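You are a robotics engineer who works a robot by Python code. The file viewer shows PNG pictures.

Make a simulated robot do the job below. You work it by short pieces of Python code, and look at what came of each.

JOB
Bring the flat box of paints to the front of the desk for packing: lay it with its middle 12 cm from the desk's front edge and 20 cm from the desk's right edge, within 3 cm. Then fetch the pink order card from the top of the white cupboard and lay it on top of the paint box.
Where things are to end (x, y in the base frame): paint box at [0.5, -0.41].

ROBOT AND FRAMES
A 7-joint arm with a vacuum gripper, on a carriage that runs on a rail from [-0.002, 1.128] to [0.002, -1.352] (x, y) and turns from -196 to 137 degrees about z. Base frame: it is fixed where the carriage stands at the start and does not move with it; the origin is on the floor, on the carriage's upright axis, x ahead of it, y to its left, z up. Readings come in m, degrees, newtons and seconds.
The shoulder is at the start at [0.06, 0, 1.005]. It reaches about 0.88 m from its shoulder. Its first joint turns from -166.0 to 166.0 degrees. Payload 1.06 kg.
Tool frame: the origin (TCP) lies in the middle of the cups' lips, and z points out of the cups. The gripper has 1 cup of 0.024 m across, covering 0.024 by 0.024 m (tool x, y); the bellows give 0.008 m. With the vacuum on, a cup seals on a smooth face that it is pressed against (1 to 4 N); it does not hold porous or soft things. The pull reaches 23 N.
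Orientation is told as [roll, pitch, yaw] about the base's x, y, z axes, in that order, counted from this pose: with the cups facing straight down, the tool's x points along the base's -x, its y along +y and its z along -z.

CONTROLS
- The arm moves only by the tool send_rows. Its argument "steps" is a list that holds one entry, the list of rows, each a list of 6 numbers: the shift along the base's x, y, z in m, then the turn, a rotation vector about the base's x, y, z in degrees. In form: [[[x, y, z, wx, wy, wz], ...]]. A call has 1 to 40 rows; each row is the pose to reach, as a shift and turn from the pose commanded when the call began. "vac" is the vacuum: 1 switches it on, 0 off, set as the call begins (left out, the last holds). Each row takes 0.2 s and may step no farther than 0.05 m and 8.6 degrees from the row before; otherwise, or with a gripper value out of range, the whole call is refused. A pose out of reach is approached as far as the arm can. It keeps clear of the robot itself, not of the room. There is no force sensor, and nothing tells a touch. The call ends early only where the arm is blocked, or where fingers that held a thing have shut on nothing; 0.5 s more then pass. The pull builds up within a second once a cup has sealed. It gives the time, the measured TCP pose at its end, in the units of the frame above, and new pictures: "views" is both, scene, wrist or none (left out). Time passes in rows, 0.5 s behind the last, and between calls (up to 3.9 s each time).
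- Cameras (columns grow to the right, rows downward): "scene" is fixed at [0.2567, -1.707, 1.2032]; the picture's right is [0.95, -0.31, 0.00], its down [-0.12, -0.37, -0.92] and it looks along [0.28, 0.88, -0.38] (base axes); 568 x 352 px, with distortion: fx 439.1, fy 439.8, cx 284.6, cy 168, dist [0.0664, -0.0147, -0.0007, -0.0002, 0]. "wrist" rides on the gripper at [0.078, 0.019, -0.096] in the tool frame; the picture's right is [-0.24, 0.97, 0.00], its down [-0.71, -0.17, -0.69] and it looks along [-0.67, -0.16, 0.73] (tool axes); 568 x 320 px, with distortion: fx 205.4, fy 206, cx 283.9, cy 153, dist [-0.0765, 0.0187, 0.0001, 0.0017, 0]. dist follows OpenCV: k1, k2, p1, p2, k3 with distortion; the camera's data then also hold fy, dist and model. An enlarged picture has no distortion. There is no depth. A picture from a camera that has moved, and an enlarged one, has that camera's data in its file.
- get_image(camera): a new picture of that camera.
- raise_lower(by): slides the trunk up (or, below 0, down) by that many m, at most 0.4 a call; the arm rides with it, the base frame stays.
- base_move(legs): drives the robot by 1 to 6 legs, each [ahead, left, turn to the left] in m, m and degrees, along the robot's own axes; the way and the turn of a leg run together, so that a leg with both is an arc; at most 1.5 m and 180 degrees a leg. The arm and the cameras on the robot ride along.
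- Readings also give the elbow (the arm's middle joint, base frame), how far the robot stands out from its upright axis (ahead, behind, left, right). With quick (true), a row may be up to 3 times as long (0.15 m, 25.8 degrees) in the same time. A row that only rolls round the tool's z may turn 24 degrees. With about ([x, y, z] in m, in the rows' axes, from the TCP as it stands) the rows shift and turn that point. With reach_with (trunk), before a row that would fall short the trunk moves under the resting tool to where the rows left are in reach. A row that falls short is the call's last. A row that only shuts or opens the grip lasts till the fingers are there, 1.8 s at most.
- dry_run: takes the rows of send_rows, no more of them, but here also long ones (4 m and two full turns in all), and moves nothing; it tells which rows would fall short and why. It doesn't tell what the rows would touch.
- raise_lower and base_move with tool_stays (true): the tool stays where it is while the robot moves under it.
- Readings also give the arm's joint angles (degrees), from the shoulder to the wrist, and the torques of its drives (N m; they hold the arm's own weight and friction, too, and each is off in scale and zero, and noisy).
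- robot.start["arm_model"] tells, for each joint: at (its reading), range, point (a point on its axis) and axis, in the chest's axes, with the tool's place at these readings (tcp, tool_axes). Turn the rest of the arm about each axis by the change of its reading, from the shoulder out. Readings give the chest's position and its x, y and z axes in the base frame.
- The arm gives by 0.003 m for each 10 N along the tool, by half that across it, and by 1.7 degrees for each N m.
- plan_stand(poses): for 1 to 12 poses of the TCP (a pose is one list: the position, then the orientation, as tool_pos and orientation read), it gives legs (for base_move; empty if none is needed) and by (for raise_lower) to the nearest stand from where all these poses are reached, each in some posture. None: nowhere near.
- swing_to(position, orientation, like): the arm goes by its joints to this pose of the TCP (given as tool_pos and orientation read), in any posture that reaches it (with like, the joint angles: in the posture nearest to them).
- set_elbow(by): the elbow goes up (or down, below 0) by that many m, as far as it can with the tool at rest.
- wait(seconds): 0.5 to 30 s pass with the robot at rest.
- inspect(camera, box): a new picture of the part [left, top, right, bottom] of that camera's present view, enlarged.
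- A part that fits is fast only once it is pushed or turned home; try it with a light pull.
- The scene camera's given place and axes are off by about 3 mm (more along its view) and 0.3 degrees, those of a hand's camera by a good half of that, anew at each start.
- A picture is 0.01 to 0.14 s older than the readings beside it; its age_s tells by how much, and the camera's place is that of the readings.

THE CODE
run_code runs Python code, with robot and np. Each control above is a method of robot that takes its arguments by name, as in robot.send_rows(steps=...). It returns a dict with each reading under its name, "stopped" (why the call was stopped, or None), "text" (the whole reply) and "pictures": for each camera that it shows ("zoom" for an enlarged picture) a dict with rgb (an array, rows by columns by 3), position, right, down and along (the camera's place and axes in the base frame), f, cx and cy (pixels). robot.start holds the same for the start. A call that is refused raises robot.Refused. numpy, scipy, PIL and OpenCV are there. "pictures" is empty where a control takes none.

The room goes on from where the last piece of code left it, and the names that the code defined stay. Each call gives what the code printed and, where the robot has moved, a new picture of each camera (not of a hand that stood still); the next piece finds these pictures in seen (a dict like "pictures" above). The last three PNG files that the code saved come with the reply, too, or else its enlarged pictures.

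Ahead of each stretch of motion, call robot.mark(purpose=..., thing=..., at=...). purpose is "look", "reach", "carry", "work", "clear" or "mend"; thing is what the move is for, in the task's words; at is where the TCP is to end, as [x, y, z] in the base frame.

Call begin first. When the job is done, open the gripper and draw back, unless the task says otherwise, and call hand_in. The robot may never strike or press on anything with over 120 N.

Request:
begin()

```text
The code runs in /workdir/runs/start0.
time_s: 0.0
tool_pos: [0.234, -0.317, 0.9577]
orientation: [0.0, 0.0, 0.0]
joint angles: [43.1, 4.1, -18.8, 122.4, 1.7, 53.7, -62.8]
joint torques: [-0.01, -8.71, 0.12, -6.49, -0.06, -0.1, -0.22]
elbow: [0.0958, -0.0481, 1.3322]
trunk travel left (down, up): [-0.412, 0.178]
robot x, y, heading: [-0.0006, -0.002, 0.0]
stands out: [0.287, 0.223, 1.339, 1.562]
chest position: [0.0008, -0.0004, 1.0058]
chest axes: [[1.0, 0.0, 0.0], [0.0, 1.0, 0.0], [0.0, 0.0, 1.0]]
at 0 s; pictures: scene, wrist
```

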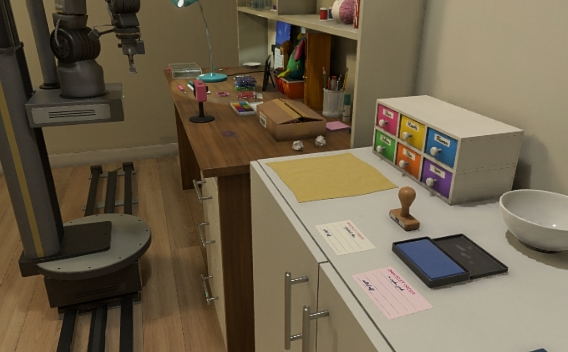

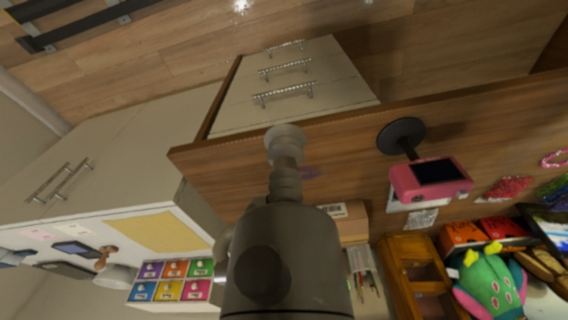

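```python
import json
s=robot.start
for k,v in s.items():
    if k not in('pictures','text'): print(k,v)
for c,p in s['pictures'].items():
    print(c,{k:v for k,v in p.items() if k!='rgb'})
from PIL import Image
z=robot.inspect(camera='scene',box=[150,40,370,176])
z2=robot.inspect(camera='scene',box=[290,200,510,336])
z3=robot.inspect(camera='wrist',box=[300,100,568,260])
print({k:v for k,v in z['pictures']['zoom'].items() if k!='rgb'}, z['pictures']['zoom']['rgb'].shape)
```

```text
stopped None
time_s 0.0
tool_pos [0.234, -0.317, 0.9577]
orientation [0.0, 0.0, 0.0]
joint angles [43.1, 4.1, -18.8, 122.4, 1.7, 53.7, -62.8]
joint torques [-0.01, -8.71, 0.12, -6.49, -0.06, -0.1, -0.22]
elbow [0.0958, -0.0481, 1.3322]
trunk travel left (down, up) [-0.412, 0.178]
robot x, y, heading [-0.0006, -0.002, 0.0]
stands out [0.287, 0.223, 1.339, 1.562]
chest position [0.0008, -0.0004, 1.0058]
chest axes [[1.0, 0.0, 0.0], [0.0, 1.0, 0.0], [0.0, 0.0, 1.0]]
arm_model {'at': [43.14, 4.13, -18.75, 122.38, 1.65, 53.72, -62.82], 'range': [[-164.0, 164.0], [-84.0, 118.0], [-147.0, 147.0], [2.0, 147.0], [-164.0, 164.0], [-115.0, 115.0], [-172.0, 172.0]], 'point': [[0.06, 0.0, -0.1637], [0.06, 0.0, 0.0], [0.0652, -0.0049, 0.0992], [0.0948, -0.0489, 0.328], [0.1467, -0.1476, 0.292], [0.2337, -0.3172, 0.1521], [0.2337, -0.3172, 0.0821]], 'axis': [[0.0, 0.0, -1.0], [0.6838, 0.7297, 0.0], [0.0526, -0.0493, 0.9974], [0.8814, 0.4717, -0.0232], [0.3682, -0.7171, -0.5917], [0.8896, 0.4567, 0.0001], [0.0001, 0.0, -1.0]], 'slides': [False, False, False, False, False, False, False], 'tcp': [0.2337, -0.3172, -0.0459], 'tool_axes': [[-1.0, 0.0, -0.0001], [0.0, 1.0, 0.0], [0.0001, 0.0, -1.0]]}
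scene {'position': array([ 0.2567, -1.707 ,  1.2032]), 'right': array([ 0.9521, -0.3059,  0.    ]), 'down': array([-0.1173, -0.3651, -0.9236]), 'along': array([ 0.2825,  0.8793, -0.3835]), 'f': 439.1, 'cx': 284.6, 'cy': 168.0, 'fy': 439.8, 'dist': array([ 0.0664, -0.0147, -0.0007, -0.0002,  0.    ]), 'model': 'radial', 'age_s': 0.107}
wrist {'position': array([ 0.1565, -0.2986,  1.0547]), 'right': array([ 2.362e-01,  9.717e-01, -4.000e-04]), 'down': array([ 0.7079, -0.1717,  0.6851]), 'along': array([ 0.6657, -0.1621, -0.7285]), 'f': 205.4, 'cx': 283.9, 'cy': 153.0, 'fy': 206.0, 'dist': array([-0.0765,  0.0187,  0.0001,  0.0017,  0.    ]), 'model': 'radial', 'age_s': 0.106}
{'position': array([ 0.2567, -1.707 ,  1.2032]), 'right': array([ 0.9521, -0.3059,  0.    ]), 'down': array([-0.1173, -0.3651, -0.9236]), 'along': array([ 0.2825,  0.8793, -0.3835]), 'f': 1138.8, 'cx': 346.8, 'cy': 329.7, 'age_s': 0.107} (351, 568, 3)
at 0 s; pictures: 002_zoom.png, 003_zoom.png, 004_zoom.png
```

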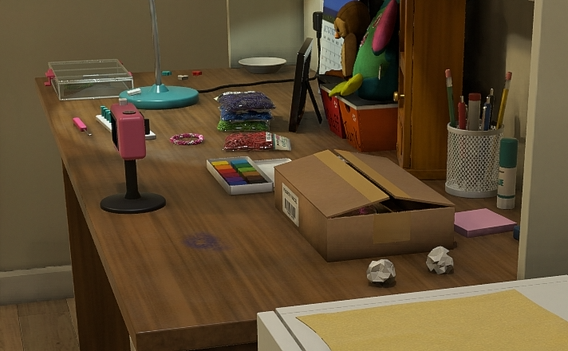

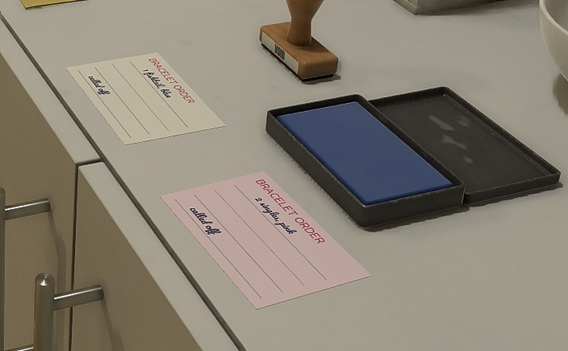

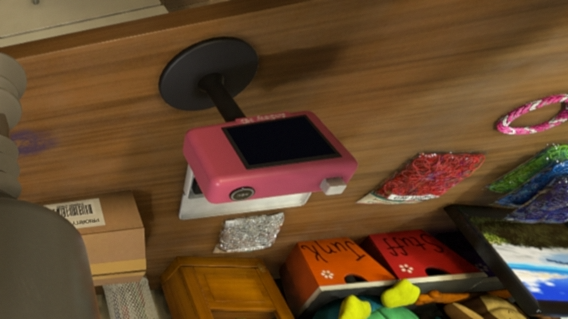

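```python
za=robot.inspect(camera='scene',box=[215,85,285,129])
zb=robot.inspect(camera='wrist',box=[365,160,475,235])
zc=robot.inspect(camera='wrist',box=[0,180,160,290])
print(robot.start['text'])
```

```text
time_s: 0.0
tool_pos: [0.234, -0.317, 0.9577]
orientation: [0.0, 0.0, 0.0]
joint angles: [43.1, 4.1, -18.8, 122.4, 1.7, 53.7, -62.8]
joint torques: [-0.01, -8.71, 0.12, -6.49, -0.06, -0.1, -0.22]
elbow: [0.0958, -0.0481, 1.3322]
trunk travel left (down, up): [-0.412, 0.178]
robot x, y, heading: [-0.0006, -0.002, 0.0]
stands out: [0.287, 0.223, 1.339, 1.562]
chest position: [0.0008, -0.0004, 1.0058]
chest axes: [[1.0, 0.0, 0.0], [0.0, 1.0, 0.0], [0.0, 0.0, 1.0]]
at 0 s; pictures: 005_zoom.png, 006_zoom.png, 007_zoom.png
```

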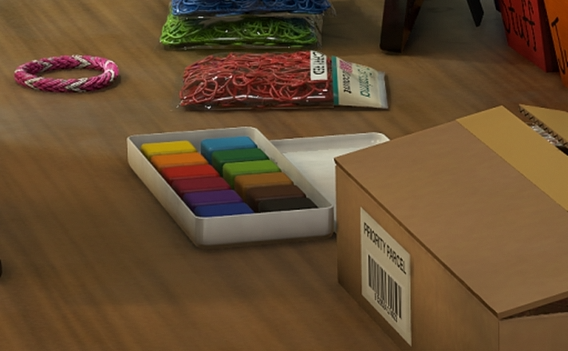

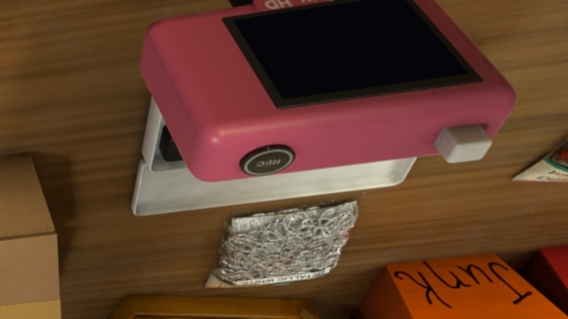

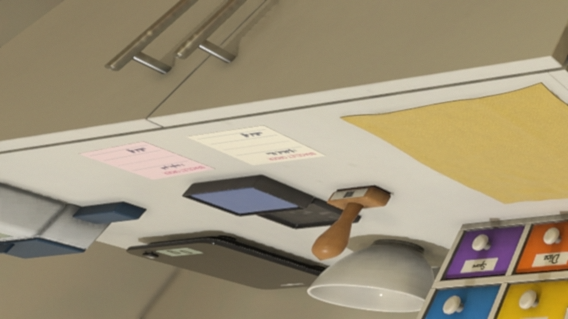

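```python
import cv2
def ray(p,u,v):
    fy=p.get('fy',p['f'])
    K=np.array([[p['f'],0,p['cx']],[0,fy,p['cy']],[0,0,1.]])
    d=p.get('dist',None)
    if d is not None:
        x,y=cv2.undistortPoints(np.array([[[u,v]]],float),K,np.array(d,float))[0,0]
    else:
        x,y=(u-p['cx'])/p['f'],(v-p['cy'])/fy
    r=x*np.array(p['right'])+y*np.array(p['down'])+np.array(p['along'])
    return np.array(p['position'],float),r/np.linalg.norm(r)
def onz(p,u,v,z):
    o,r=ray(p,u,v); return o+r*(z-o[2])/r[2]
def tri(*obs):
    A=np.zeros((3,3));b=np.zeros(3);R=[]
    for p,u,v in obs:
        o,r=ray(p,u,v);M=np.eye(3)-np.outer(r,r);A+=M;b+=M@o;R.append((o,M))
    X=np.linalg.solve(A,b)
    return X.round(4),[round(float(np.linalg.norm(M@(X-o))),4) for o,M in R]
def proj(p,X):
    X=np.atleast_2d(X)-np.array(p['position'])
    c=np.stack([X@np.array(p['right']),X@np.array(p['down']),X@np.array(p['along'])],1)
    fy=p.get('fy',p['f'])
    K=np.array([[p['f'],0,p['cx']],[0,fy,p['cy']],[0,0,1.]])
    d=np.array(p.get('dist',np.zeros(5)),float)
    return cv2.projectPoints(c,np.zeros(3),np.zeros(3),K,d)[0][:,0]
Z=lambda r:r['pictures']['zoom']
S0=robot.start['pictures']['scene'];W0=robot.start['pictures']['wrist']
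# pink card corners
for a,b in [((161,196),(142,143)),((256,308),(80,154)),((370,275),(153,179)),((263,171),(215,169))]:
    print('card',tri((Z(z2),*a),(Z(zc),*b)))
for a,b in [((66,68),(263,126)),((125,144),(188,137)),((226,126),(254,166)),((157,53),(326,156))]:
    print('wcard',tri((Z(z2),*a),(Z(zc),*b)))
print('stain',tri((Z(z),203,241),(Z(z3),32,142)))
print('lidcorner',tri((Z(za),385,135),(Z(zb),402,183)))
print('bracelet',tri((Z(za),66,72),(Z(z3),537,114)))
print('desk corner',tri((S0,202,170),(W0,167,155)))
zd=robot.inspect(camera='scene',box=[180,140,290,208])
ze=robot.inspect(camera='wrist',box=[140,120,260,200])
zf=robot.inspect(camera='scene',box=[170,70,260,130])
```

```text
card (array([ 0.533 , -1.1926,  0.784 ]), [0.0016, 0.0016])
card (array([ 0.5387, -1.2949,  0.7829]), [0.0016, 0.0016])
card (array([ 0.6113, -1.291 ,  0.7827]), [0.0014, 0.0014])
card (array([ 0.6059, -1.187 ,  0.7828]), [0.0017, 0.0017])
wcard (array([ 0.535 , -1.0301,  0.7827]), [0.0015, 0.0015])
wcard (array([ 0.5359, -1.1331,  0.7826]), [0.0016, 0.0016])
wcard (array([ 0.6095, -1.1335,  0.7827]), [0.0021, 0.0021])
wcard (array([ 0.6086, -1.0291,  0.7825]), [0.0018, 0.0018])
stain (array([ 0.5072, -0.3255,  0.7487]), [0.0004, 0.0004])
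lidcorner (array([0.7189, 0.028 , 0.7563]), [0.0012, 0.0012])
bracelet (array([0.5869, 0.2229, 0.7543]), [0.0004, 0.0004])
desk corner (array([ 0.3801, -0.608 ,  0.7489]), [0.0024, 0.0024])
at 0 s; pictures: 008_zoom.png, 009_zoom.png, 010_zoom.png
```

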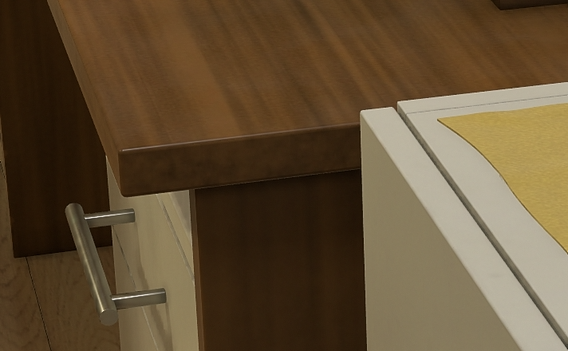

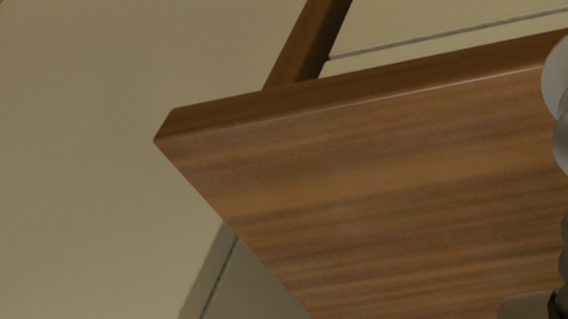

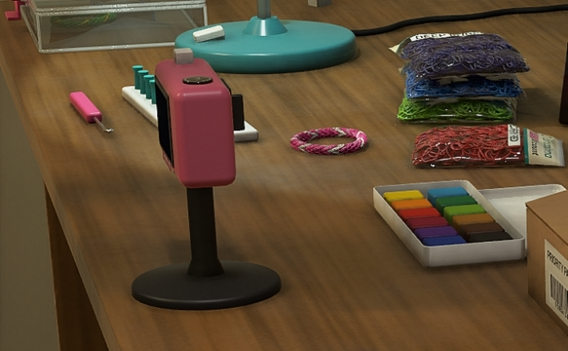

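```python
np.set_printoptions(precision=4,suppress=True)
print('desk corner',tri((Z(zd),119,153),(Z(ze),153,141)))
D=0.749
print('tray bottom near-left',onz(Z(za),198,247,D),'near-right',onz(Z(za),334,235,D),'far-left',onz(Z(za),128,166,D))
for h in (0.012,0.016,0.02):
    print(h,'tray top',[onz(Z(za),*a,D+h) for a in [(194,220),(335,207),(253,127),(126,136)]])
for h in (0.004,0.007,0.01):
    print(h,'lid',[onz(Z(zb),*a,D+h) for a in [(132,214),(403,183),(141,162)]],[onz(Z(za),*a,D+h) for a in [(270,140),(385,133)]])
print('carton bottom',[onz(Z(z),*a,D) for a in [(275,208),(327,262),(455,249)]])
print('carton corner',tri((Z(za),335,158),(Z(zb),30,153)))
print('carton top',[onz(Z(z),*a,D+0.06) for a in [(275,166),(327,218),(455,206),(329,150)]])
print('cam base',tri((Z(zf),206,283),(Z(z3),209,73)),onz(Z(zf),132,287,D),onz(Z(zf),281,283,D))
print('cam rec',tri((Z(zf),197,80),(Z(zb),268,160)),'button',tri((Z(zf),184,51),(Z(zb),468,150)))
zg=robot.inspect(camera='scene',box=[225,93,273,123])
zh=robot.inspect(camera='scene',box=[220,0,380,100])
zi=robot.inspect(camera='scene',box=[40,0,200,100])
```

```text
desk corner (array([ 0.3817, -0.6106,  0.7498]), [0.001, 0.001])
tray bottom near-left [ 0.5847 -0.1288  0.749 ] near-right [ 0.6508 -0.1282  0.749 ] far-left [0.5831 0.0297 0.749 ]
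0.012 tray top [array([ 0.5842, -0.1246,  0.761 ]), array([ 0.6531, -0.1224,  0.761 ]), array([0.6519, 0.0427, 0.761 ]), array([0.5856, 0.0441, 0.761 ])]
0.016 tray top [array([ 0.5813, -0.1389,  0.765 ]), array([ 0.6495, -0.1367,  0.765 ]), array([0.6483, 0.0269, 0.765 ]), array([0.5826, 0.0282, 0.765 ])]
0.02 tray top [array([ 0.5783, -0.1532,  0.769 ]), array([ 0.6459, -0.151 ,  0.769 ]), array([0.6447, 0.011 , 0.769 ]), array([0.5796, 0.0124, 0.769 ])]
0.004 lid [array([ 0.7266, -0.1375,  0.753 ]), array([0.7278, 0.0336, 0.753 ]), array([ 0.6608, -0.1384,  0.753 ])] [array([0.661 , 0.0445, 0.753 ]), array([0.7218, 0.0406, 0.753 ])]
0.007 lid [array([ 0.721 , -0.1391,  0.756 ]), array([0.7221, 0.0303, 0.756 ]), array([ 0.6558, -0.14  ,  0.756 ])] [array([0.6583, 0.0328, 0.756 ]), array([0.7187, 0.0289, 0.756 ])]
0.01 lid [array([ 0.7153, -0.1407,  0.759 ]), array([0.7164, 0.027 , 0.759 ]), array([ 0.6508, -0.1416,  0.759 ])] [array([0.6557, 0.0212, 0.759 ]), array([0.7156, 0.0173, 0.759 ])]
carton bottom [array([ 0.6315, -0.2117,  0.749 ]), array([ 0.6339, -0.4542,  0.749 ]), array([ 0.8012, -0.4558,  0.749 ])]
carton corner (array([ 0.6203, -0.2108,  0.7882]), [0.0228, 0.0228])
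carton top [array([ 0.633 , -0.2117,  0.809 ]), array([ 0.6301, -0.4683,  0.809 ]), array([ 0.7936, -0.4682,  0.809 ]), array([ 0.7311, -0.1457,  0.809 ])]
cam base (array([ 0.4434, -0.1357,  0.7525]), [0.0013, 0.0013]) [ 0.4008 -0.1147  0.749 ] [ 0.4911 -0.1343  0.749 ]
cam rec (array([ 0.4446, -0.1663,  0.8871]), [0.0008, 0.0008]) button (array([ 0.4452, -0.1057,  0.8926]), [0.0005, 0.0005])
at 0 s; pictures: 011_zoom.png, 012_zoom.png, 013_zoom.png
```

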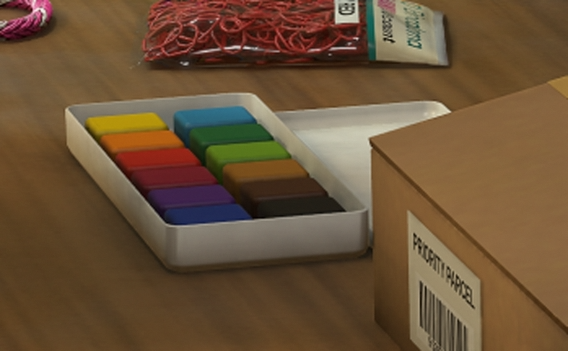

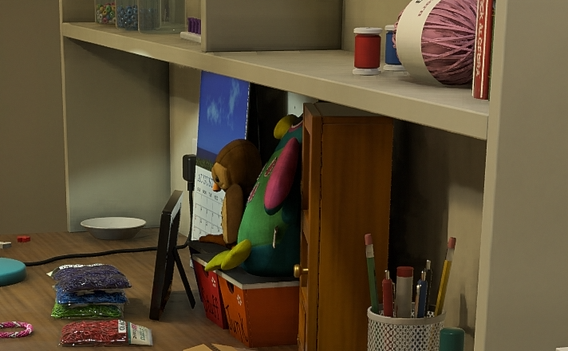

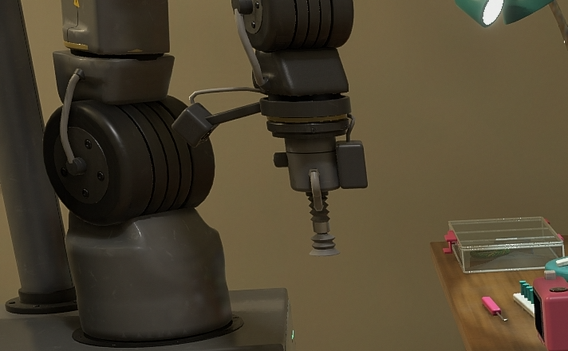

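```python
from scipy.interpolate import PchipInterpolator
from scipy.spatial.transform import Rotation as Rot
print('hutch far side',onz(Z(zh),68,232,D))
o,r=ray(Z(zh),62,30); X=onz(Z(zh),68,232,D); print('shelf',o+r*(X[1]-o[1])/r[1])
print('lamp base',onz(Z(zf),265,45,D+0.01))
def path(pts,step=0.04,rot=(0,0,0),n=None,rot_end=1.0):
    pts=np.array(pts,float)
    s=np.r_[0,np.cumsum(np.linalg.norm(np.diff(pts,axis=0),axis=1))]
    f=PchipInterpolator(s,pts)
    d=f(np.linspace(0,s[-1],600)); a=np.r_[0,np.cumsum(np.linalg.norm(np.diff(d,axis=0),axis=1))]
    L=a[-1]
    if n is None: n=max(3,int(np.ceil(L/step*1.3)))
    t=(np.arange(n)+.5)/n; v=np.minimum(1,np.minimum(t,1-t)/0.23); u=np.cumsum(v)/v.sum()
    P=np.stack([np.interp(u*L,a,d[:,i]) for i in range(3)],1)
    return [[*map(float,p-pts[0]),*map(float,np.array(rot)*min(1,k/rot_end))] for p,k in zip(P,u)]
cur=np.array(robot.start['tool_pos'])
rows=path([cur,[0.45,-0.19,0.958],[0.60,-0.095,0.915],[0.674,-0.053,0.82]],0.045)
print(len(rows)); print(robot.dry_run(steps=[rows])['text'])
rel=lambda L:[[*map(float,np.array(p)-cur),0,0,0] for p in L]
print(robot.dry_run(steps=[rel([[0.674,-0.053,0.82],[0.674,-0.053,0.748],[0.674,-0.053,0.88],[0.62,-0.28,0.88],[0.53,-0.41,0.83],[0.53,-0.41,0.748]])])['text'])
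print(robot.plan_stand(poses=[[0.572,-1.241,0.78,0,0,0],[0.572,-1.241,0.88,0,0,0],[0.475,-0.41,0.76,0,0,0],[0.475,-0.41,0.88,0,0,0]])['text'])
```

```text
hutch far side [0.8168 0.9308 0.749 ]
shelf [0.8199 0.9308 1.0717]
lamp base [0.5974 0.5849 0.759 ]
17
every row is in reach
every row is in reach
legs: [[0.0012, -0.8987, 0.0]]
by: 0.0
at 0 s; pictures: scene, wrist
```

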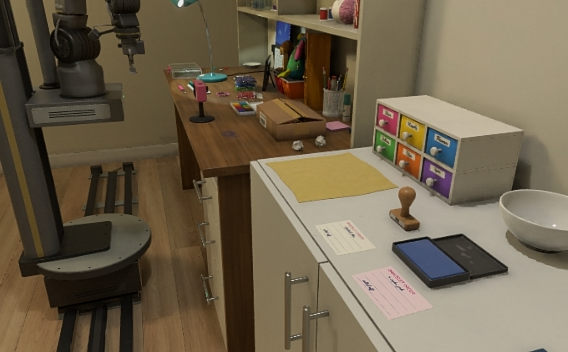

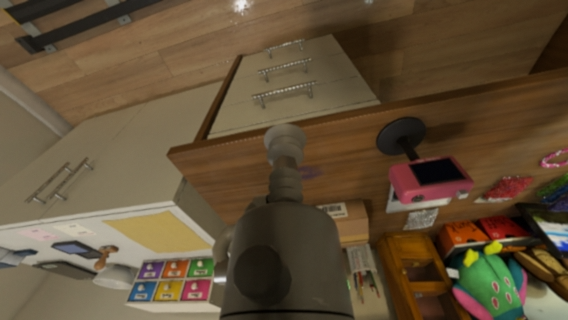

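```python
robot.mark(purpose='reach',thing='flat box of paints',at=[0.674,-0.053,0.75])
rows=path([cur,[0.45,-0.19,0.958],[0.61,-0.09,0.91],[0.674,-0.053,0.80]],0.046)
print(np.linalg.norm(np.diff(np.array(rows)[:,:3],axis=0),axis=1).max())
r=robot.send_rows(steps=[rows],views='both'); print(r['text'])
cmd=np.array([0.674,-0.053,0.80])
W1=r['pictures']['wrist'];S1=r['pictures']['scene']
w1=robot.inspect(camera='wrist',box=[130,0,430,170])
s1=robot.inspect(camera='scene',box=[215,75,295,125])
```

```text
0.044447592187444464
time_s: 3.9
tool_pos: [0.6744, -0.0538, 0.801]
orientation: [0.0, 0.0, 0.0]
joint angles: [4.8, 57.9, -0.4, 63.7, 0.4, 58.5, -5.2]
joint torques: [-0.24, -20.65, 0.29, -6.45, -0.03, -0.13, -0.17]
elbow: [0.3589, -0.0255, 1.1489]
joints allow a turn about the tool's z of: [200.0, -190.0]
trunk travel left (down, up): [-0.412, 0.178]
robot x, y, heading: [-0.0006, -0.002, 0.0]
stands out: [0.719, 0.223, 1.339, 1.562]
chest position: [0.0007, -0.0004, 1.0058]
chest axes: [[1.0, 0.0, 0.0001], [0.0, 1.0, 0.0], [-0.0001, 0.0, 1.0]]
at 4 s; pictures: scene, wrist, 019_zoom.png, 020_zoom.png
```

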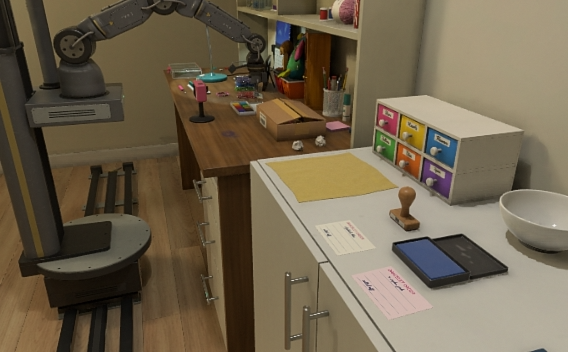

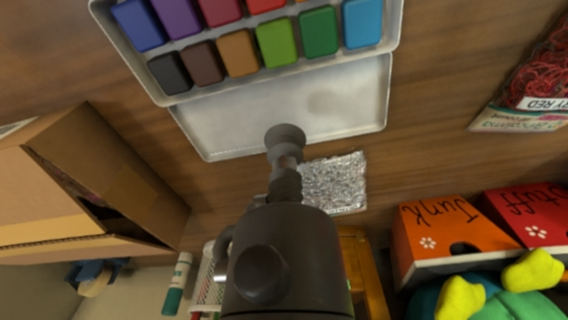

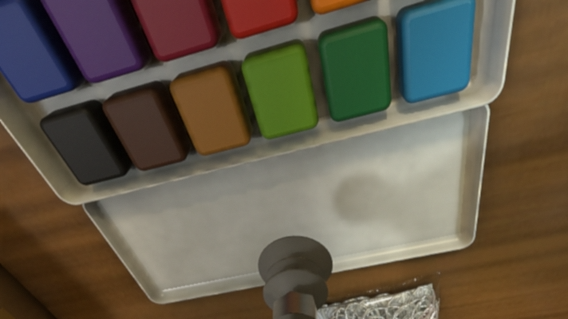

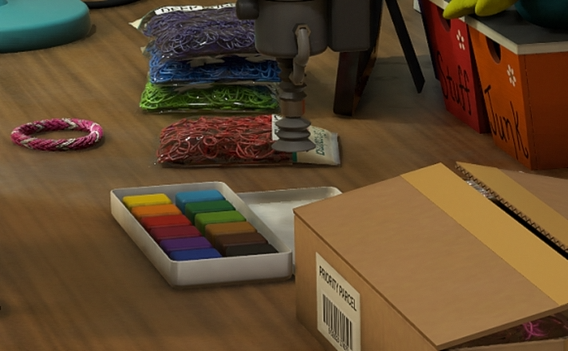

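```python
print('lid far corner',tri((Z(w1),472,246),(Z(zg),441,102),(Z(zb),402,182)))
print('lid near corner',tri((Z(w1),156,302),(Z(zb),133,213)))
print('tray far inner',tri((Z(w1),499,97),(Z(zg),252,94)))
print('tray near inner',tri((Z(w1),68,202),(Z(zg),367,211)))
print('tray near outer',tri((W1,89,5),(Z(zg),167,225)))
print('ltblue',tri((Z(w1),437,47),(Z(zg),214,114)),'ltgreen',tri((Z(w1),280,90),(Z(zg),248,151)),'black',tri((Z(w1),80,145),(Z(zg),298,205)))
print('cup in scene',proj(Z(s1),r['tool_pos']),'in wrist',proj(Z(w1),r['tool_pos']))
for a in [(85,204),(290,153),(490,103)]: print('hinge',onz(Z(w1),*a,0.764))
for a in [(170,303),(400,262),(460,250),(120,258),(483,170)]: print('lid rim',onz(Z(w1),*a,0.756))
print(proj(Z(w1),[0.674,-0.053,0.751]))
```

```text
lid far corner (array([0.716 , 0.0246, 0.7576]), [0.0016, 0.0007, 0.0021])
lid near corner (array([ 0.7129, -0.1405,  0.7596]), [0.0001, 0.0001])
tray far inner (array([0.6472, 0.0225, 0.7653]), [0.0007, 0.0007])
tray near inner (array([ 0.6467, -0.142 ,  0.7661]), [0.0003, 0.0003])
tray near outer (array([ 0.5819, -0.1413,  0.7669]), [0.0, 0.0])
ltblue (array([0.6284, 0.0021, 0.7645]), [0.0012, 0.0012]) ltgreen (array([ 0.6287, -0.0482,  0.7639]), [0.0012, 0.0012]) black (array([ 0.6282, -0.1237,  0.7648]), [0.0006, 0.0006])
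cup in scene [[298.2943 148.3342]] in wrist [[296.2834 269.9941]]
hinge [ 0.6496 -0.1374  0.764 ]
hinge [ 0.6489 -0.0499  0.764 ]
hinge [0.6482 0.0204 0.764 ]
lid rim [ 0.7184 -0.136   0.756 ]
lid rim [ 0.7188 -0.0106  0.756 ]
lid rim [0.7181 0.018  0.756 ]
lid rim [ 0.6834 -0.1453  0.756 ]
lid rim [0.6776 0.0242 0.756 ]
[[297.031  196.5491]]
at 4 s; pictures: none, as the robot has not moved
```

```python
def go(pts,step=0.04,n=None,**kw):
    global cmd
    rows=path([cmd]+[np.array(p,float) for p in pts],step,n=n)
    r=robot.send_rows(steps=[rows],**kw)
    cmd=np.array(pts[-1],float)
    print(r['text'])
    return r
robot.mark(purpose='reach',thing='flat box of paints',at=[0.670,-0.059,0.748])
rows=[[*map(float,np.array(p)-cmd),0,0,0] for p in [[0.673,-0.0545,0.792],[0.671,-0.057,0.778],[0.670,-0.058,0.765],[0.670,-0.058,0.756],[0.670,-0.058,0.751],[0.670,-0.058,0.748]]]
r=robot.send_rows(steps=[rows],vac=1,views='both');cmd=np.array([0.670,-0.058,0.748]);print(r['text'])
W2=r['pictures']['wrist']
w2=robot.inspect(camera='wrist',box=[230,110,340,200])
s2=robot.inspect(camera='scene',box=[225,88,281,123])
```

```text
time_s: 5.5
tool_pos: [0.6687, -0.0576, 0.7538]
orientation: [0.0, -0.2, 0.0]
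joint angles: [5.3, 62.1, -0.4, 64.2, 0.4, 53.5, -5.7]
joint torques: [-0.23, -1.69, 0.37, 3.43, -0.05, -0.01, -0.16]
elbow: [0.3691, -0.0285, 1.126]
joints allow a turn about the tool's z of: [200.0, -190.0]
trunk travel left (down, up): [-0.412, 0.178]
robot x, y, heading: [-0.0006, -0.002, 0.0]
stands out: [0.716, 0.223, 1.339, 1.562]
chest position: [-0.0016, 0.0014, 1.0043]
chest axes: [[1.0, 0.0, 0.0008], [0.0, 1.0, -0.0001], [-0.0008, 0.0001, 1.0]]
at 6 s; pictures: scene, wrist, 023_zoom.png, 024_zoom.png
```

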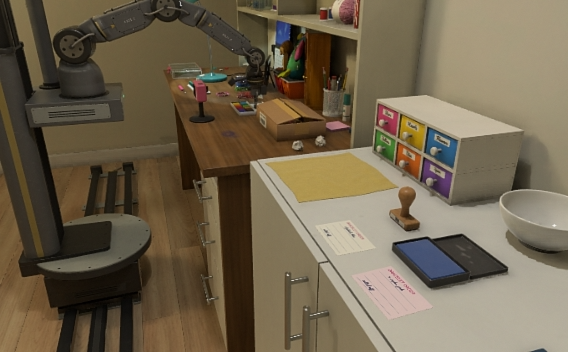

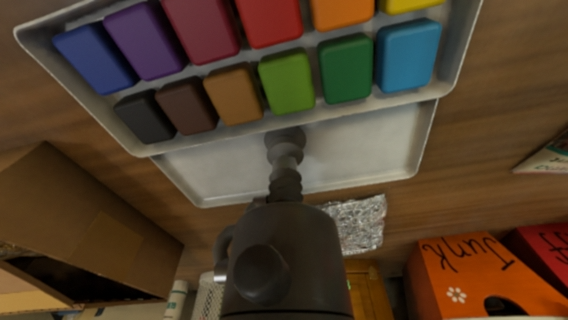

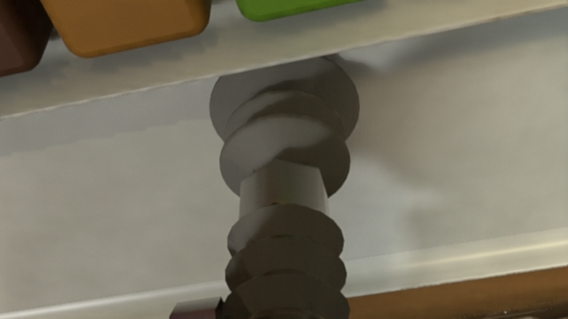

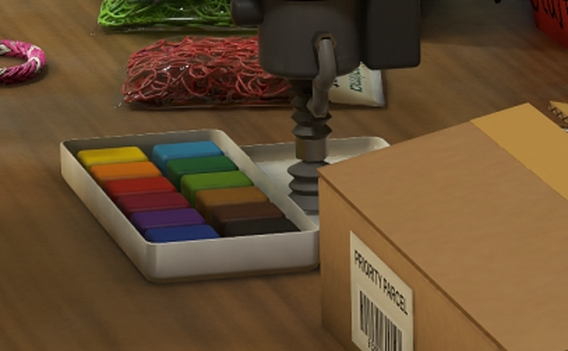

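```python
robot.mark(purpose='carry',thing='flat box of paints',at=[0.526,-0.409,0.754])
r=go([[0.669,-0.058,0.80]],n=6,views='both')
W3=r['pictures']['wrist']
w3=robot.inspect(camera='wrist',box=[230,110,340,200])
s3=robot.inspect(camera='scene',box=[215,75,295,125])
```

```text
time_s: 7.0
tool_pos: [0.6688, -0.058, 0.8017]
orientation: [0.0, -0.1, 0.0]
joint angles: [5.2, 57.0, -0.4, 65.4, 0.4, 57.6, -5.6]
joint torques: [0.5, -7.89, 0.22, 0.29, -0.04, 0.5, -0.24]
elbow: [0.3558, -0.0259, 1.1559]
joints allow a turn about the tool's z of: [200.0, -190.0]
trunk travel left (down, up): [-0.412, 0.178]
robot x, y, heading: [-0.0006, -0.002, 0.0]
stands out: [0.715, 0.223, 1.339, 1.562]
chest position: [0.0001, -0.0011, 1.0046]
chest axes: [[1.0, 0.0, -0.0001], [0.0, 1.0, 0.0], [0.0001, 0.0, 1.0]]
at 7 s; pictures: scene, wrist, 027_zoom.png, 028_zoom.png
```

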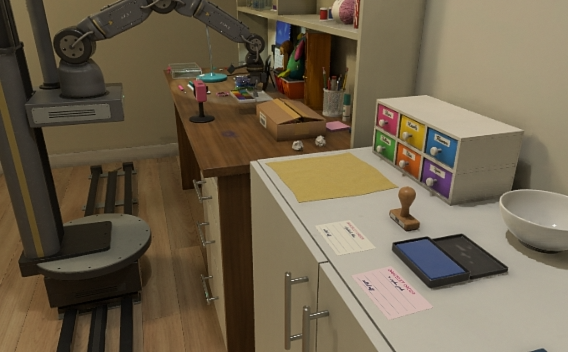

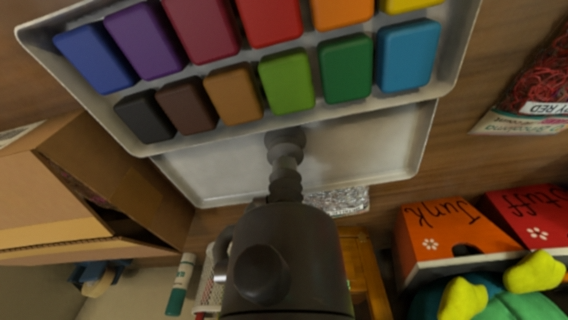

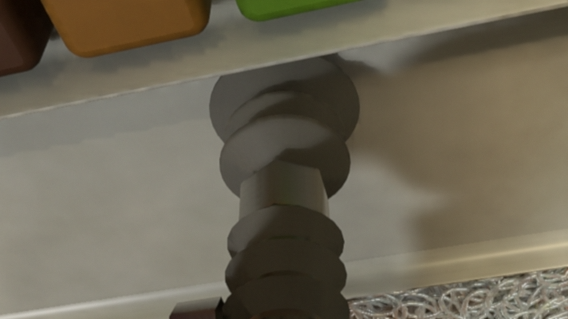

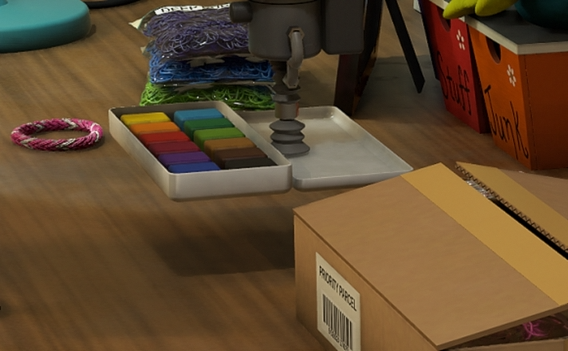

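```python
robot.mark(purpose='carry',thing='flat box of paints',at=[0.526,-0.409,0.753])
pts=[cmd,[0.662,-0.075,0.85],[0.648,-0.15,0.875],[0.61,-0.29,0.875],[0.548,-0.388,0.858],[0.526,-0.409,0.81],[0.526,-0.409,0.753]]
rows=path(pts,0.033)
print(len(rows)); print(np.array(rows)[-5:,:3]+cmd)
r=robot.send_rows(steps=[rows],views='both');cmd=np.array(pts[-1]);print(r['text'])
W4=r['pictures']['wrist']
s4=robot.inspect(camera='scene',box=[190,110,280,166])
```

```text
21
[[ 0.526  -0.409   0.8058]
 [ 0.526  -0.409   0.7827]
 [ 0.526  -0.409   0.7662]
 [ 0.526  -0.409   0.7563]
 [ 0.526  -0.409   0.753 ]]
time_s: 11.6
tool_pos: [0.5261, -0.4113, 0.7532]
orientation: [0.0, -0.1, 0.0]
joint angles: [40.6, 63.7, -1.6, 60.8, 1.7, 55.5, -42.3]
joint torques: [0.99, -6.64, -0.63, 1.63, -0.44, 0.35, -0.12]
elbow: [0.2975, -0.205, 1.1209]
joints allow a turn about the tool's z of: [240.0, -150.0]
trunk travel left (down, up): [-0.412, 0.178]
robot x, y, heading: [-0.0006, -0.002, 0.0]
stands out: [0.582, 0.223, 1.339, 1.562]
chest position: [0.0, -0.001, 1.0047]
chest axes: [[1.0, 0.0, 0.0001], [0.0, 1.0, -0.0001], [-0.0001, 0.0001, 1.0]]
at 12 s; pictures: scene, wrist, 031_zoom.png
```

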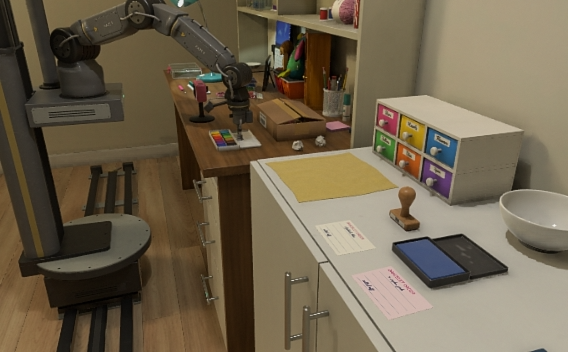

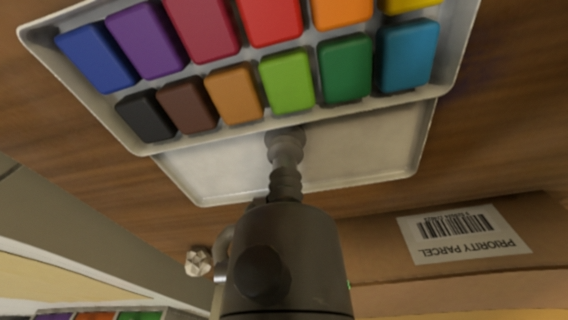

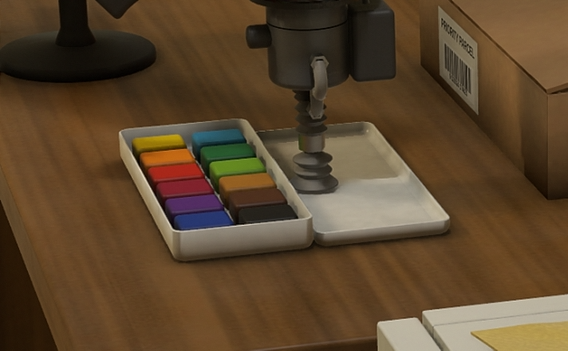

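```python
robot.mark(purpose='clear',thing='flat box of paints',at=[0.55,-0.409,0.86])
pts=[cmd,[0.526,-0.409,0.79],[0.55,-0.409,0.86]]
rows=[[0,0,0,0,0,0]]*2+path(pts,n=6)
r=robot.send_rows(steps=[rows],vac=0,views='both');cmd=np.array(pts[-1]);print(r['text'])
W5=r['pictures']['wrist']
s5=robot.inspect(camera='scene',box=[200,115,270,159])
w5=robot.inspect(camera='wrist',box=[170,0,390,124])
```

```text
time_s: 14.0
tool_pos: [0.5519, -0.4105, 0.861]
orientation: [0.0, 0.0, 0.1]
joint angles: [39.1, 58.3, -1.6, 52.5, 1.5, 69.2, -40.5]
joint torques: [-0.06, -21.2, 0.45, -6.92, 0.0, -0.12, -0.19]
elbow: [0.2939, -0.1906, 1.1453]
joints allow a turn about the tool's z of: [230.0, -140.0]
trunk travel left (down, up): [-0.412, 0.178]
robot x, y, heading: [-0.0006, -0.002, 0.0]
stands out: [0.605, 0.223, 1.339, 1.562]
chest position: [0.0001, -0.0011, 1.0046]
chest axes: [[1.0, 0.0, 0.0], [0.0, 1.0, 0.0], [0.0, 0.0, 1.0]]
at 14 s; pictures: scene, wrist, 034_zoom.png, 035_zoom.png
```

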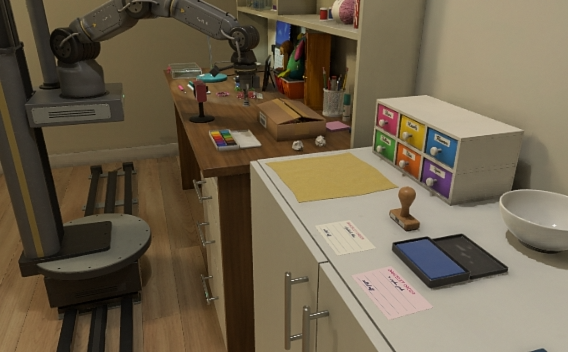

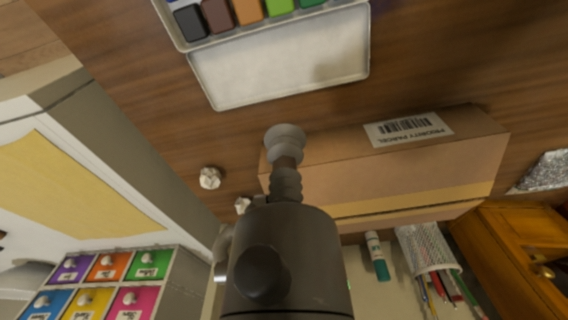

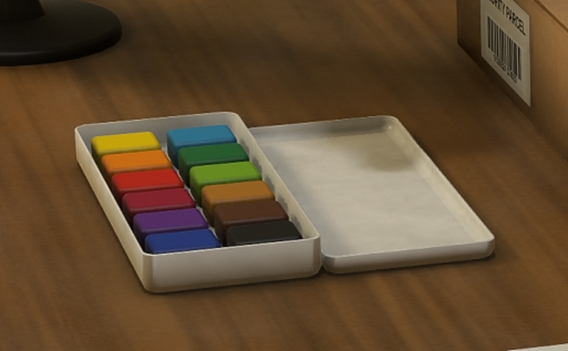

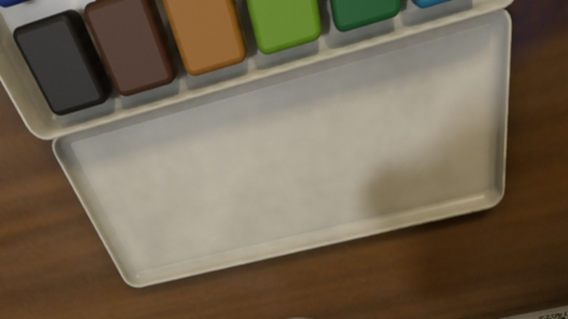

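```python
print('lid near',tri((Z(s5),492,239),(Z(w5),131,285)),'lid far',tri((Z(s5),393,116),(Z(w5),500,204)),'tray near inner',tri((Z(s5),318,237),(Z(w5),39,137)))
print('tray',[onz(Z(s5),*a,0.7655) for a in [(146,254),(318,237),(236,112),(76,127)]])
robot.mark(purpose='reach',thing='pink order card',at=[0.571,-1.242,0.784])
r=robot.base_move(legs=[[0,-0.83,0]]);print(r['text'])
W6=robot.get_image(camera='wrist')['pictures']['wrist']
w6=robot.inspect(camera='wrist',box=[190,20,370,140])
s6=robot.inspect(camera='scene',box=[335,250,455,325])
```

```text
lid near (array([ 0.5726, -0.4936,  0.7588]), [0.0005, 0.0005]) lid far (array([ 0.5735, -0.3303,  0.7581]), [0.0005, 0.0005]) tray near inner (array([ 0.5057, -0.4938,  0.7668]), [0.0002, 0.0002])
tray [array([ 0.4419, -0.4894,  0.7655]), array([ 0.5061, -0.4905,  0.7655]), array([ 0.5071, -0.3287,  0.7655]), array([ 0.441 , -0.3287,  0.7655])]
time_s: 18.4
tool_pos: [0.5578, -1.215, 0.8596]
orientation: [-0.2, -0.2, 0.9]
joint angles: [39.2, 58.3, -1.6, 52.6, 1.5, 69.1, -40.6]
joint torques: [-0.24, -21.8, 0.2, -7.28, -0.06, -0.15, -0.2]
elbow: [0.2974, -1.0, 1.1468]
trunk travel left (down, up): [-0.412, 0.178]
robot x, y, heading: [-0.0014, -0.8128, 0.9]
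stands out: [0.604, 0.223, 2.153, 0.75]
chest position: [0.001, -0.8129, 1.0046]
chest axes: [[0.9999, 0.0149, 0.0], [-0.0149, 0.9999, 0.0], [0.0, 0.0, 1.0]]
at 18 s; pictures: scene, wrist, 039_zoom.png, 040_zoom.png
```

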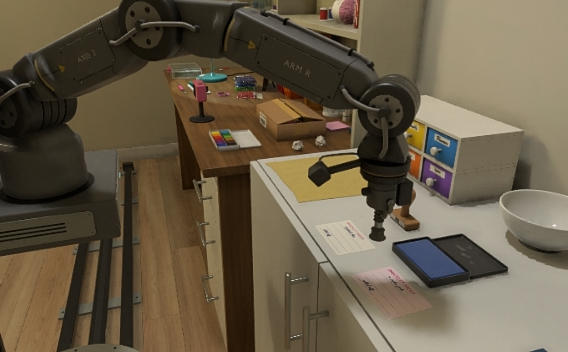

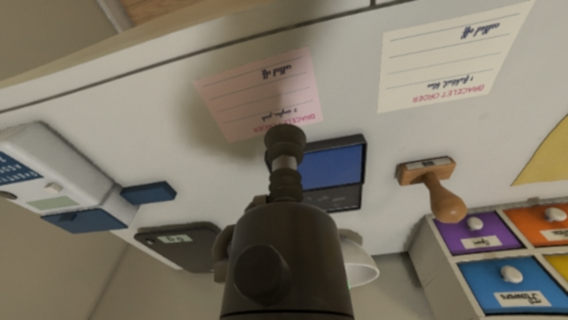

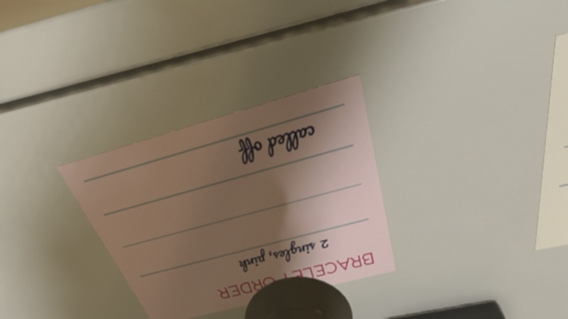

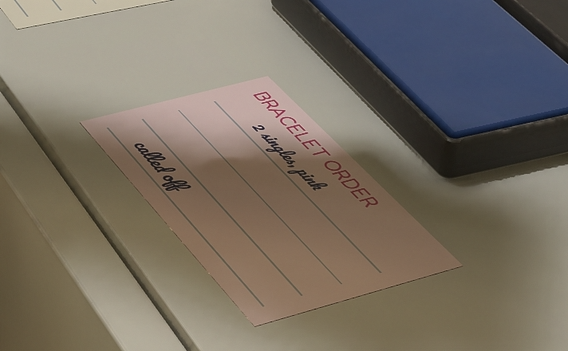

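```python
C=[tri((Z(s6),79,122),(Z(w6),359,74)),tri((Z(s6),254,326),(Z(w6),57,168)),tri((Z(s6),462,265),(W6,229,142.5)),tri((Z(s6),268,76),(Z(w6),396,270))]
for c in C: print(c)
P=np.array([c[0] for c in C]); print(P.mean(0), np.degrees(np.arctan2(*(P[1]+P[2]-P[0]-P[3])[[0,1]]*[1,-1])))
print('wrist-wrist',[tri((Z(zc),*a),(Z(w6),*b)) for a,b in [((142,143),(359,74)),((80,154),(57,168)),((215,169),(396,270))]])
for zz in (0.780,0.783,0.786):
    Q=np.array([onz(Z(w6),*b,zz) for b in [(359,74),(57,168),(396,270)]]); print(zz,np.linalg.norm(Q[0]-Q[1]),np.linalg.norm(Q[0]-Q[2]),(Q[1]+Q[2])/2)
s7=robot.inspect(camera='scene',box=[345,210,415,254])
print(proj(Z(s7),r['tool_pos']))
cur=np.array(r['tool_pos'])
print(robot.dry_run(steps=[rel([[0.571,-1.242,0.784],[0.571,-1.242,0.86],[0.50,-0.8,0.86],[0.474,-0.412,0.83],[0.474,-0.412,0.767]])])['text'])
```

```text
(array([ 0.5316, -1.1895,  0.7804]), [0.0007, 0.0007])
(array([ 0.5374, -1.2951,  0.7811]), [0.0001, 0.0001])
(array([ 0.6115, -1.2905,  0.7807]), [0.0001, 0.0001])
(array([ 0.6068, -1.1847,  0.7794]), [0.0003, 0.0003])
[ 0.5718 -1.24    0.7804] 2.843480113831209
wrist-wrist [(array([ 0.531 , -1.189 ,  0.7857]), [0.0017, 0.0017]), (array([ 0.5377, -1.2929,  0.7843]), [0.0015, 0.0015]), (array([ 0.6047, -1.1846,  0.784 ]), [0.0014, 0.0014])]
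0.78 0.1065681695109925 0.07508302173022009 [ 0.5718 -1.2402  0.78  ]
0.783 0.10474337208785893 0.07379735354990813 [ 0.5702 -1.2395  0.783 ]
0.786 0.10291857466472558 0.07251168536959604 [ 0.5687 -1.2387  0.786 ]
[[261.0992 220.1858]]
every row is in reach
at 18 s; pictures: scene, wrist, 042_zoom.png
```

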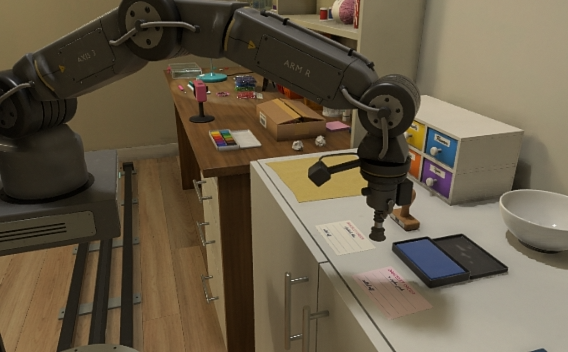

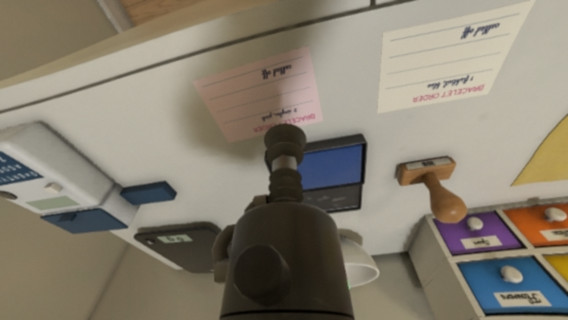

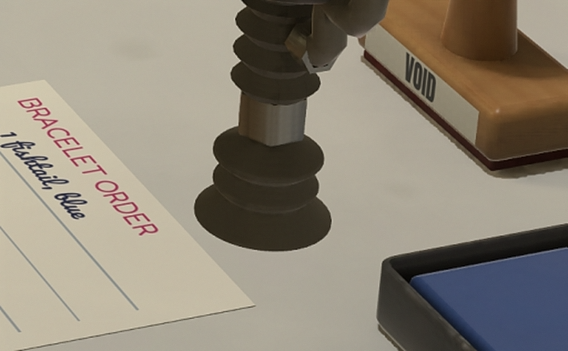

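```python
cmd=np.array([0.5573,-1.215,0.86])
robot.mark(purpose='reach',thing='pink order card',at=[0.571,-1.240,0.780])
r=go([[0.571,-1.240,0.805],[0.571,-1.240,0.780]],n=8,vac=1,views='both')
W7=r['pictures']['wrist']
s8=robot.inspect(camera='scene',box=[350,262,440,322])
```

```text
time_s: 20.4
tool_pos: [0.5701, -1.2409, 0.7809]
orientation: [-0.2, -0.1, 0.9]
joint angles: [40.4, 73.0, -1.5, 37.6, 1.6, 69.4, -41.4]
joint torques: [0.68, -17.47, 0.28, -4.17, -0.04, -0.14, -0.22]
elbow: [0.3125, -1.0224, 1.0683]
joints allow a turn about the tool's z of: [220.0, -140.0]
trunk travel left (down, up): [-0.412, 0.178]
robot x, y, heading: [-0.0014, -0.8132, 0.9]
stands out: [0.617, 0.223, 2.154, 0.749]
chest position: [0.001, -0.8132, 1.0046]
chest axes: [[0.9999, 0.0149, 0.0], [-0.0149, 0.9999, 0.0], [0.0, 0.0, 1.0]]
at 20 s; pictures: scene, wrist, 046_zoom.png
```

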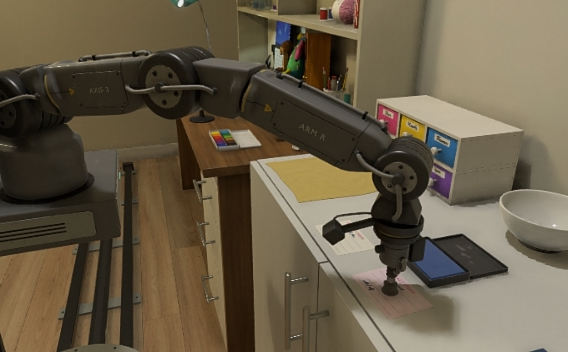

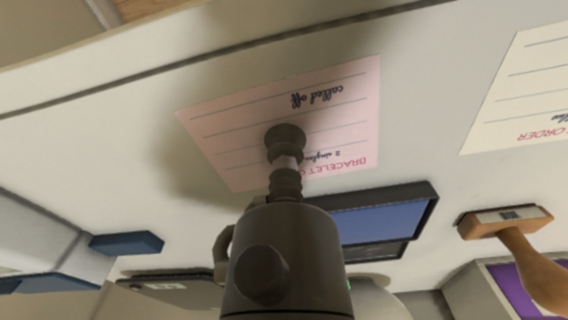

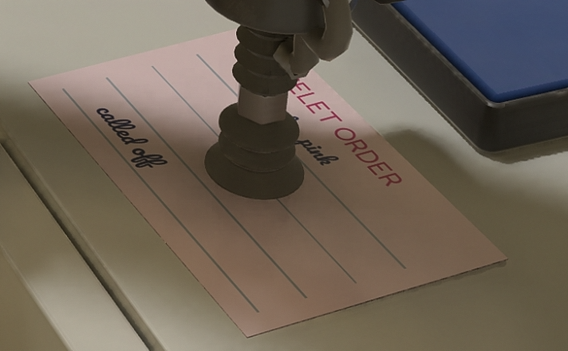

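```python
for a,b in [((79,122),(27,81)),((254,326),(248,337)),((462,265),(507,259))]:
    X=onz(Z(s6),*a,0.7805); print(proj(Z(s8),X),b,proj(Z(s8),X+[0,0,0.001]))
print([onz(W7,*a,0.7809) for a in [(379,54),(174,112),(232,192),(378,167)]])
```

```text
[[27.0113 82.2686]] (27, 81) [[27.2254 79.1736]]
[[246.02   337.5761]] (248, 337) [[246.4053 334.1795]]
[[506.3292 261.2361]] (507, 259) [[506.8584 257.9253]]
[array([ 0.5297, -1.1888,  0.7809]), array([ 0.5361, -1.2957,  0.7809]), array([ 0.6112, -1.2926,  0.7809]), array([ 0.6067, -1.1833,  0.7809])]
at 20 s; pictures: none, as the robot has not moved
```

```python
robot.mark(purpose='carry',thing='pink order card',at=[0.475,-0.412,0.768])
r=go([[0.570,-1.238,0.805],[0.56,-1.20,0.84]],n=6,views='both')
W8=r['pictures']['wrist']
print([onz(W8,*a,r['tool_pos'][2])-r['tool_pos'] for a in [(379,54),(174,112),(232,192),(378,167)]])
```

```text
time_s: 22.1
tool_pos: [0.5591, -1.1998, 0.838]
orientation: [-0.2, -0.1, 0.8]
joint angles: [37.9, 58.2, -1.5, 56.4, 1.4, 65.4, -39.3]
joint torques: [-0.01, -16.3, 0.15, -3.96, -0.04, -0.02, -0.19]
elbow: [0.3012, -0.9972, 1.1448]
joints allow a turn about the tool's z of: [230.0, -150.0]
trunk travel left (down, up): [-0.412, 0.178]
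robot x, y, heading: [-0.0014, -0.8132, 0.9]
stands out: [0.608, 0.223, 2.154, 0.749]
chest position: [0.001, -0.8133, 1.0046]
chest axes: [[0.9999, 0.0149, 0.0], [-0.0149, 0.9999, 0.0], [0.0, 0.0, 1.0]]
[array([-0.0396,  0.0513,  0.    ]), array([-0.033 , -0.0562,  0.    ]), array([ 0.0426, -0.0529,  0.    ]), array([0.0378, 0.0569, 0.    ])]
at 22 s; pictures: scene, wrist
```

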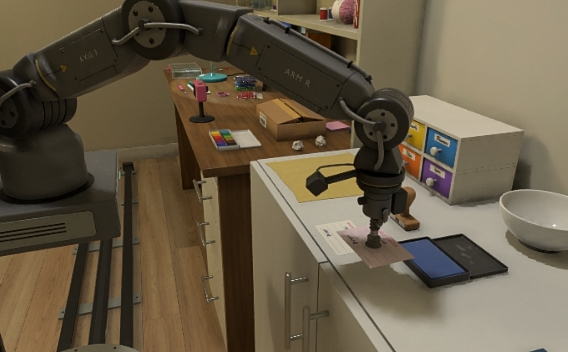

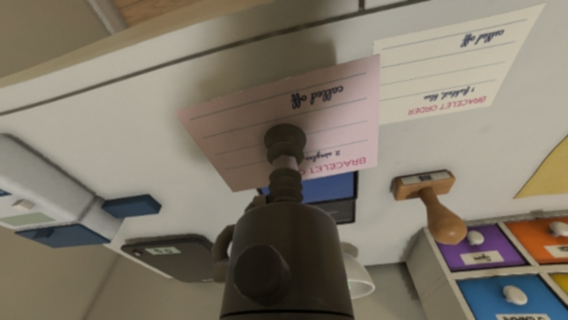

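```python
robot.mark(purpose='carry',thing='pink order card',at=[0.473,-0.412,0.768])
pts=[cmd,[0.535,-1.0,0.85],[0.49,-0.56,0.85],[0.477,-0.445,0.838],[0.473,-0.412,0.795],[0.473,-0.412,0.768]]
rows=path(pts,0.046,rot=(0,0,-2.9),rot_end=0.85)
print(len(rows),np.linalg.norm(np.diff(np.array(rows)[:,:3],axis=0),axis=1).max()); print(np.array(rows)[-6:,:3]+cmd)
r=robot.send_rows(steps=[rows],views='both');cmd=np.array(pts[-1]);print(r['text'])
W9=r['pictures']['wrist']
s9=robot.inspect(camera='scene',box=[200,115,270,159])
```

```text
24 0.04560523465827658
[[ 0.4792 -0.4638  0.8422]
 [ 0.4752 -0.4302  0.8285]
 [ 0.4732 -0.414   0.8049]
 [ 0.473  -0.412   0.7845]
 [ 0.473  -0.412   0.7721]
 [ 0.473  -0.412   0.768 ]]
time_s: 27.3
tool_pos: [0.4746, -0.412, 0.7676]
orientation: [0.2, 0.0, -1.7]
joint angles: [-40.9, 54.3, 3.5, 77.2, -3.7, 48.4, 48.1]
joint torques: [0.04, -14.89, 0.8, -3.77, -0.01, -0.18, -0.19]
elbow: [0.2754, -0.617, 1.1693]
joints allow a turn about the tool's z of: [150.0, -250.0]
trunk travel left (down, up): [-0.412, 0.178]
robot x, y, heading: [-0.0014, -0.8132, 0.9]
stands out: [0.537, 0.223, 2.154, 0.749]
chest position: [0.001, -0.8133, 1.0046]
chest axes: [[0.9999, 0.0149, 0.0], [-0.0149, 0.9999, 0.0], [0.0, 0.0, 1.0]]
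at 27 s; pictures: scene, wrist, 051_zoom.png
```

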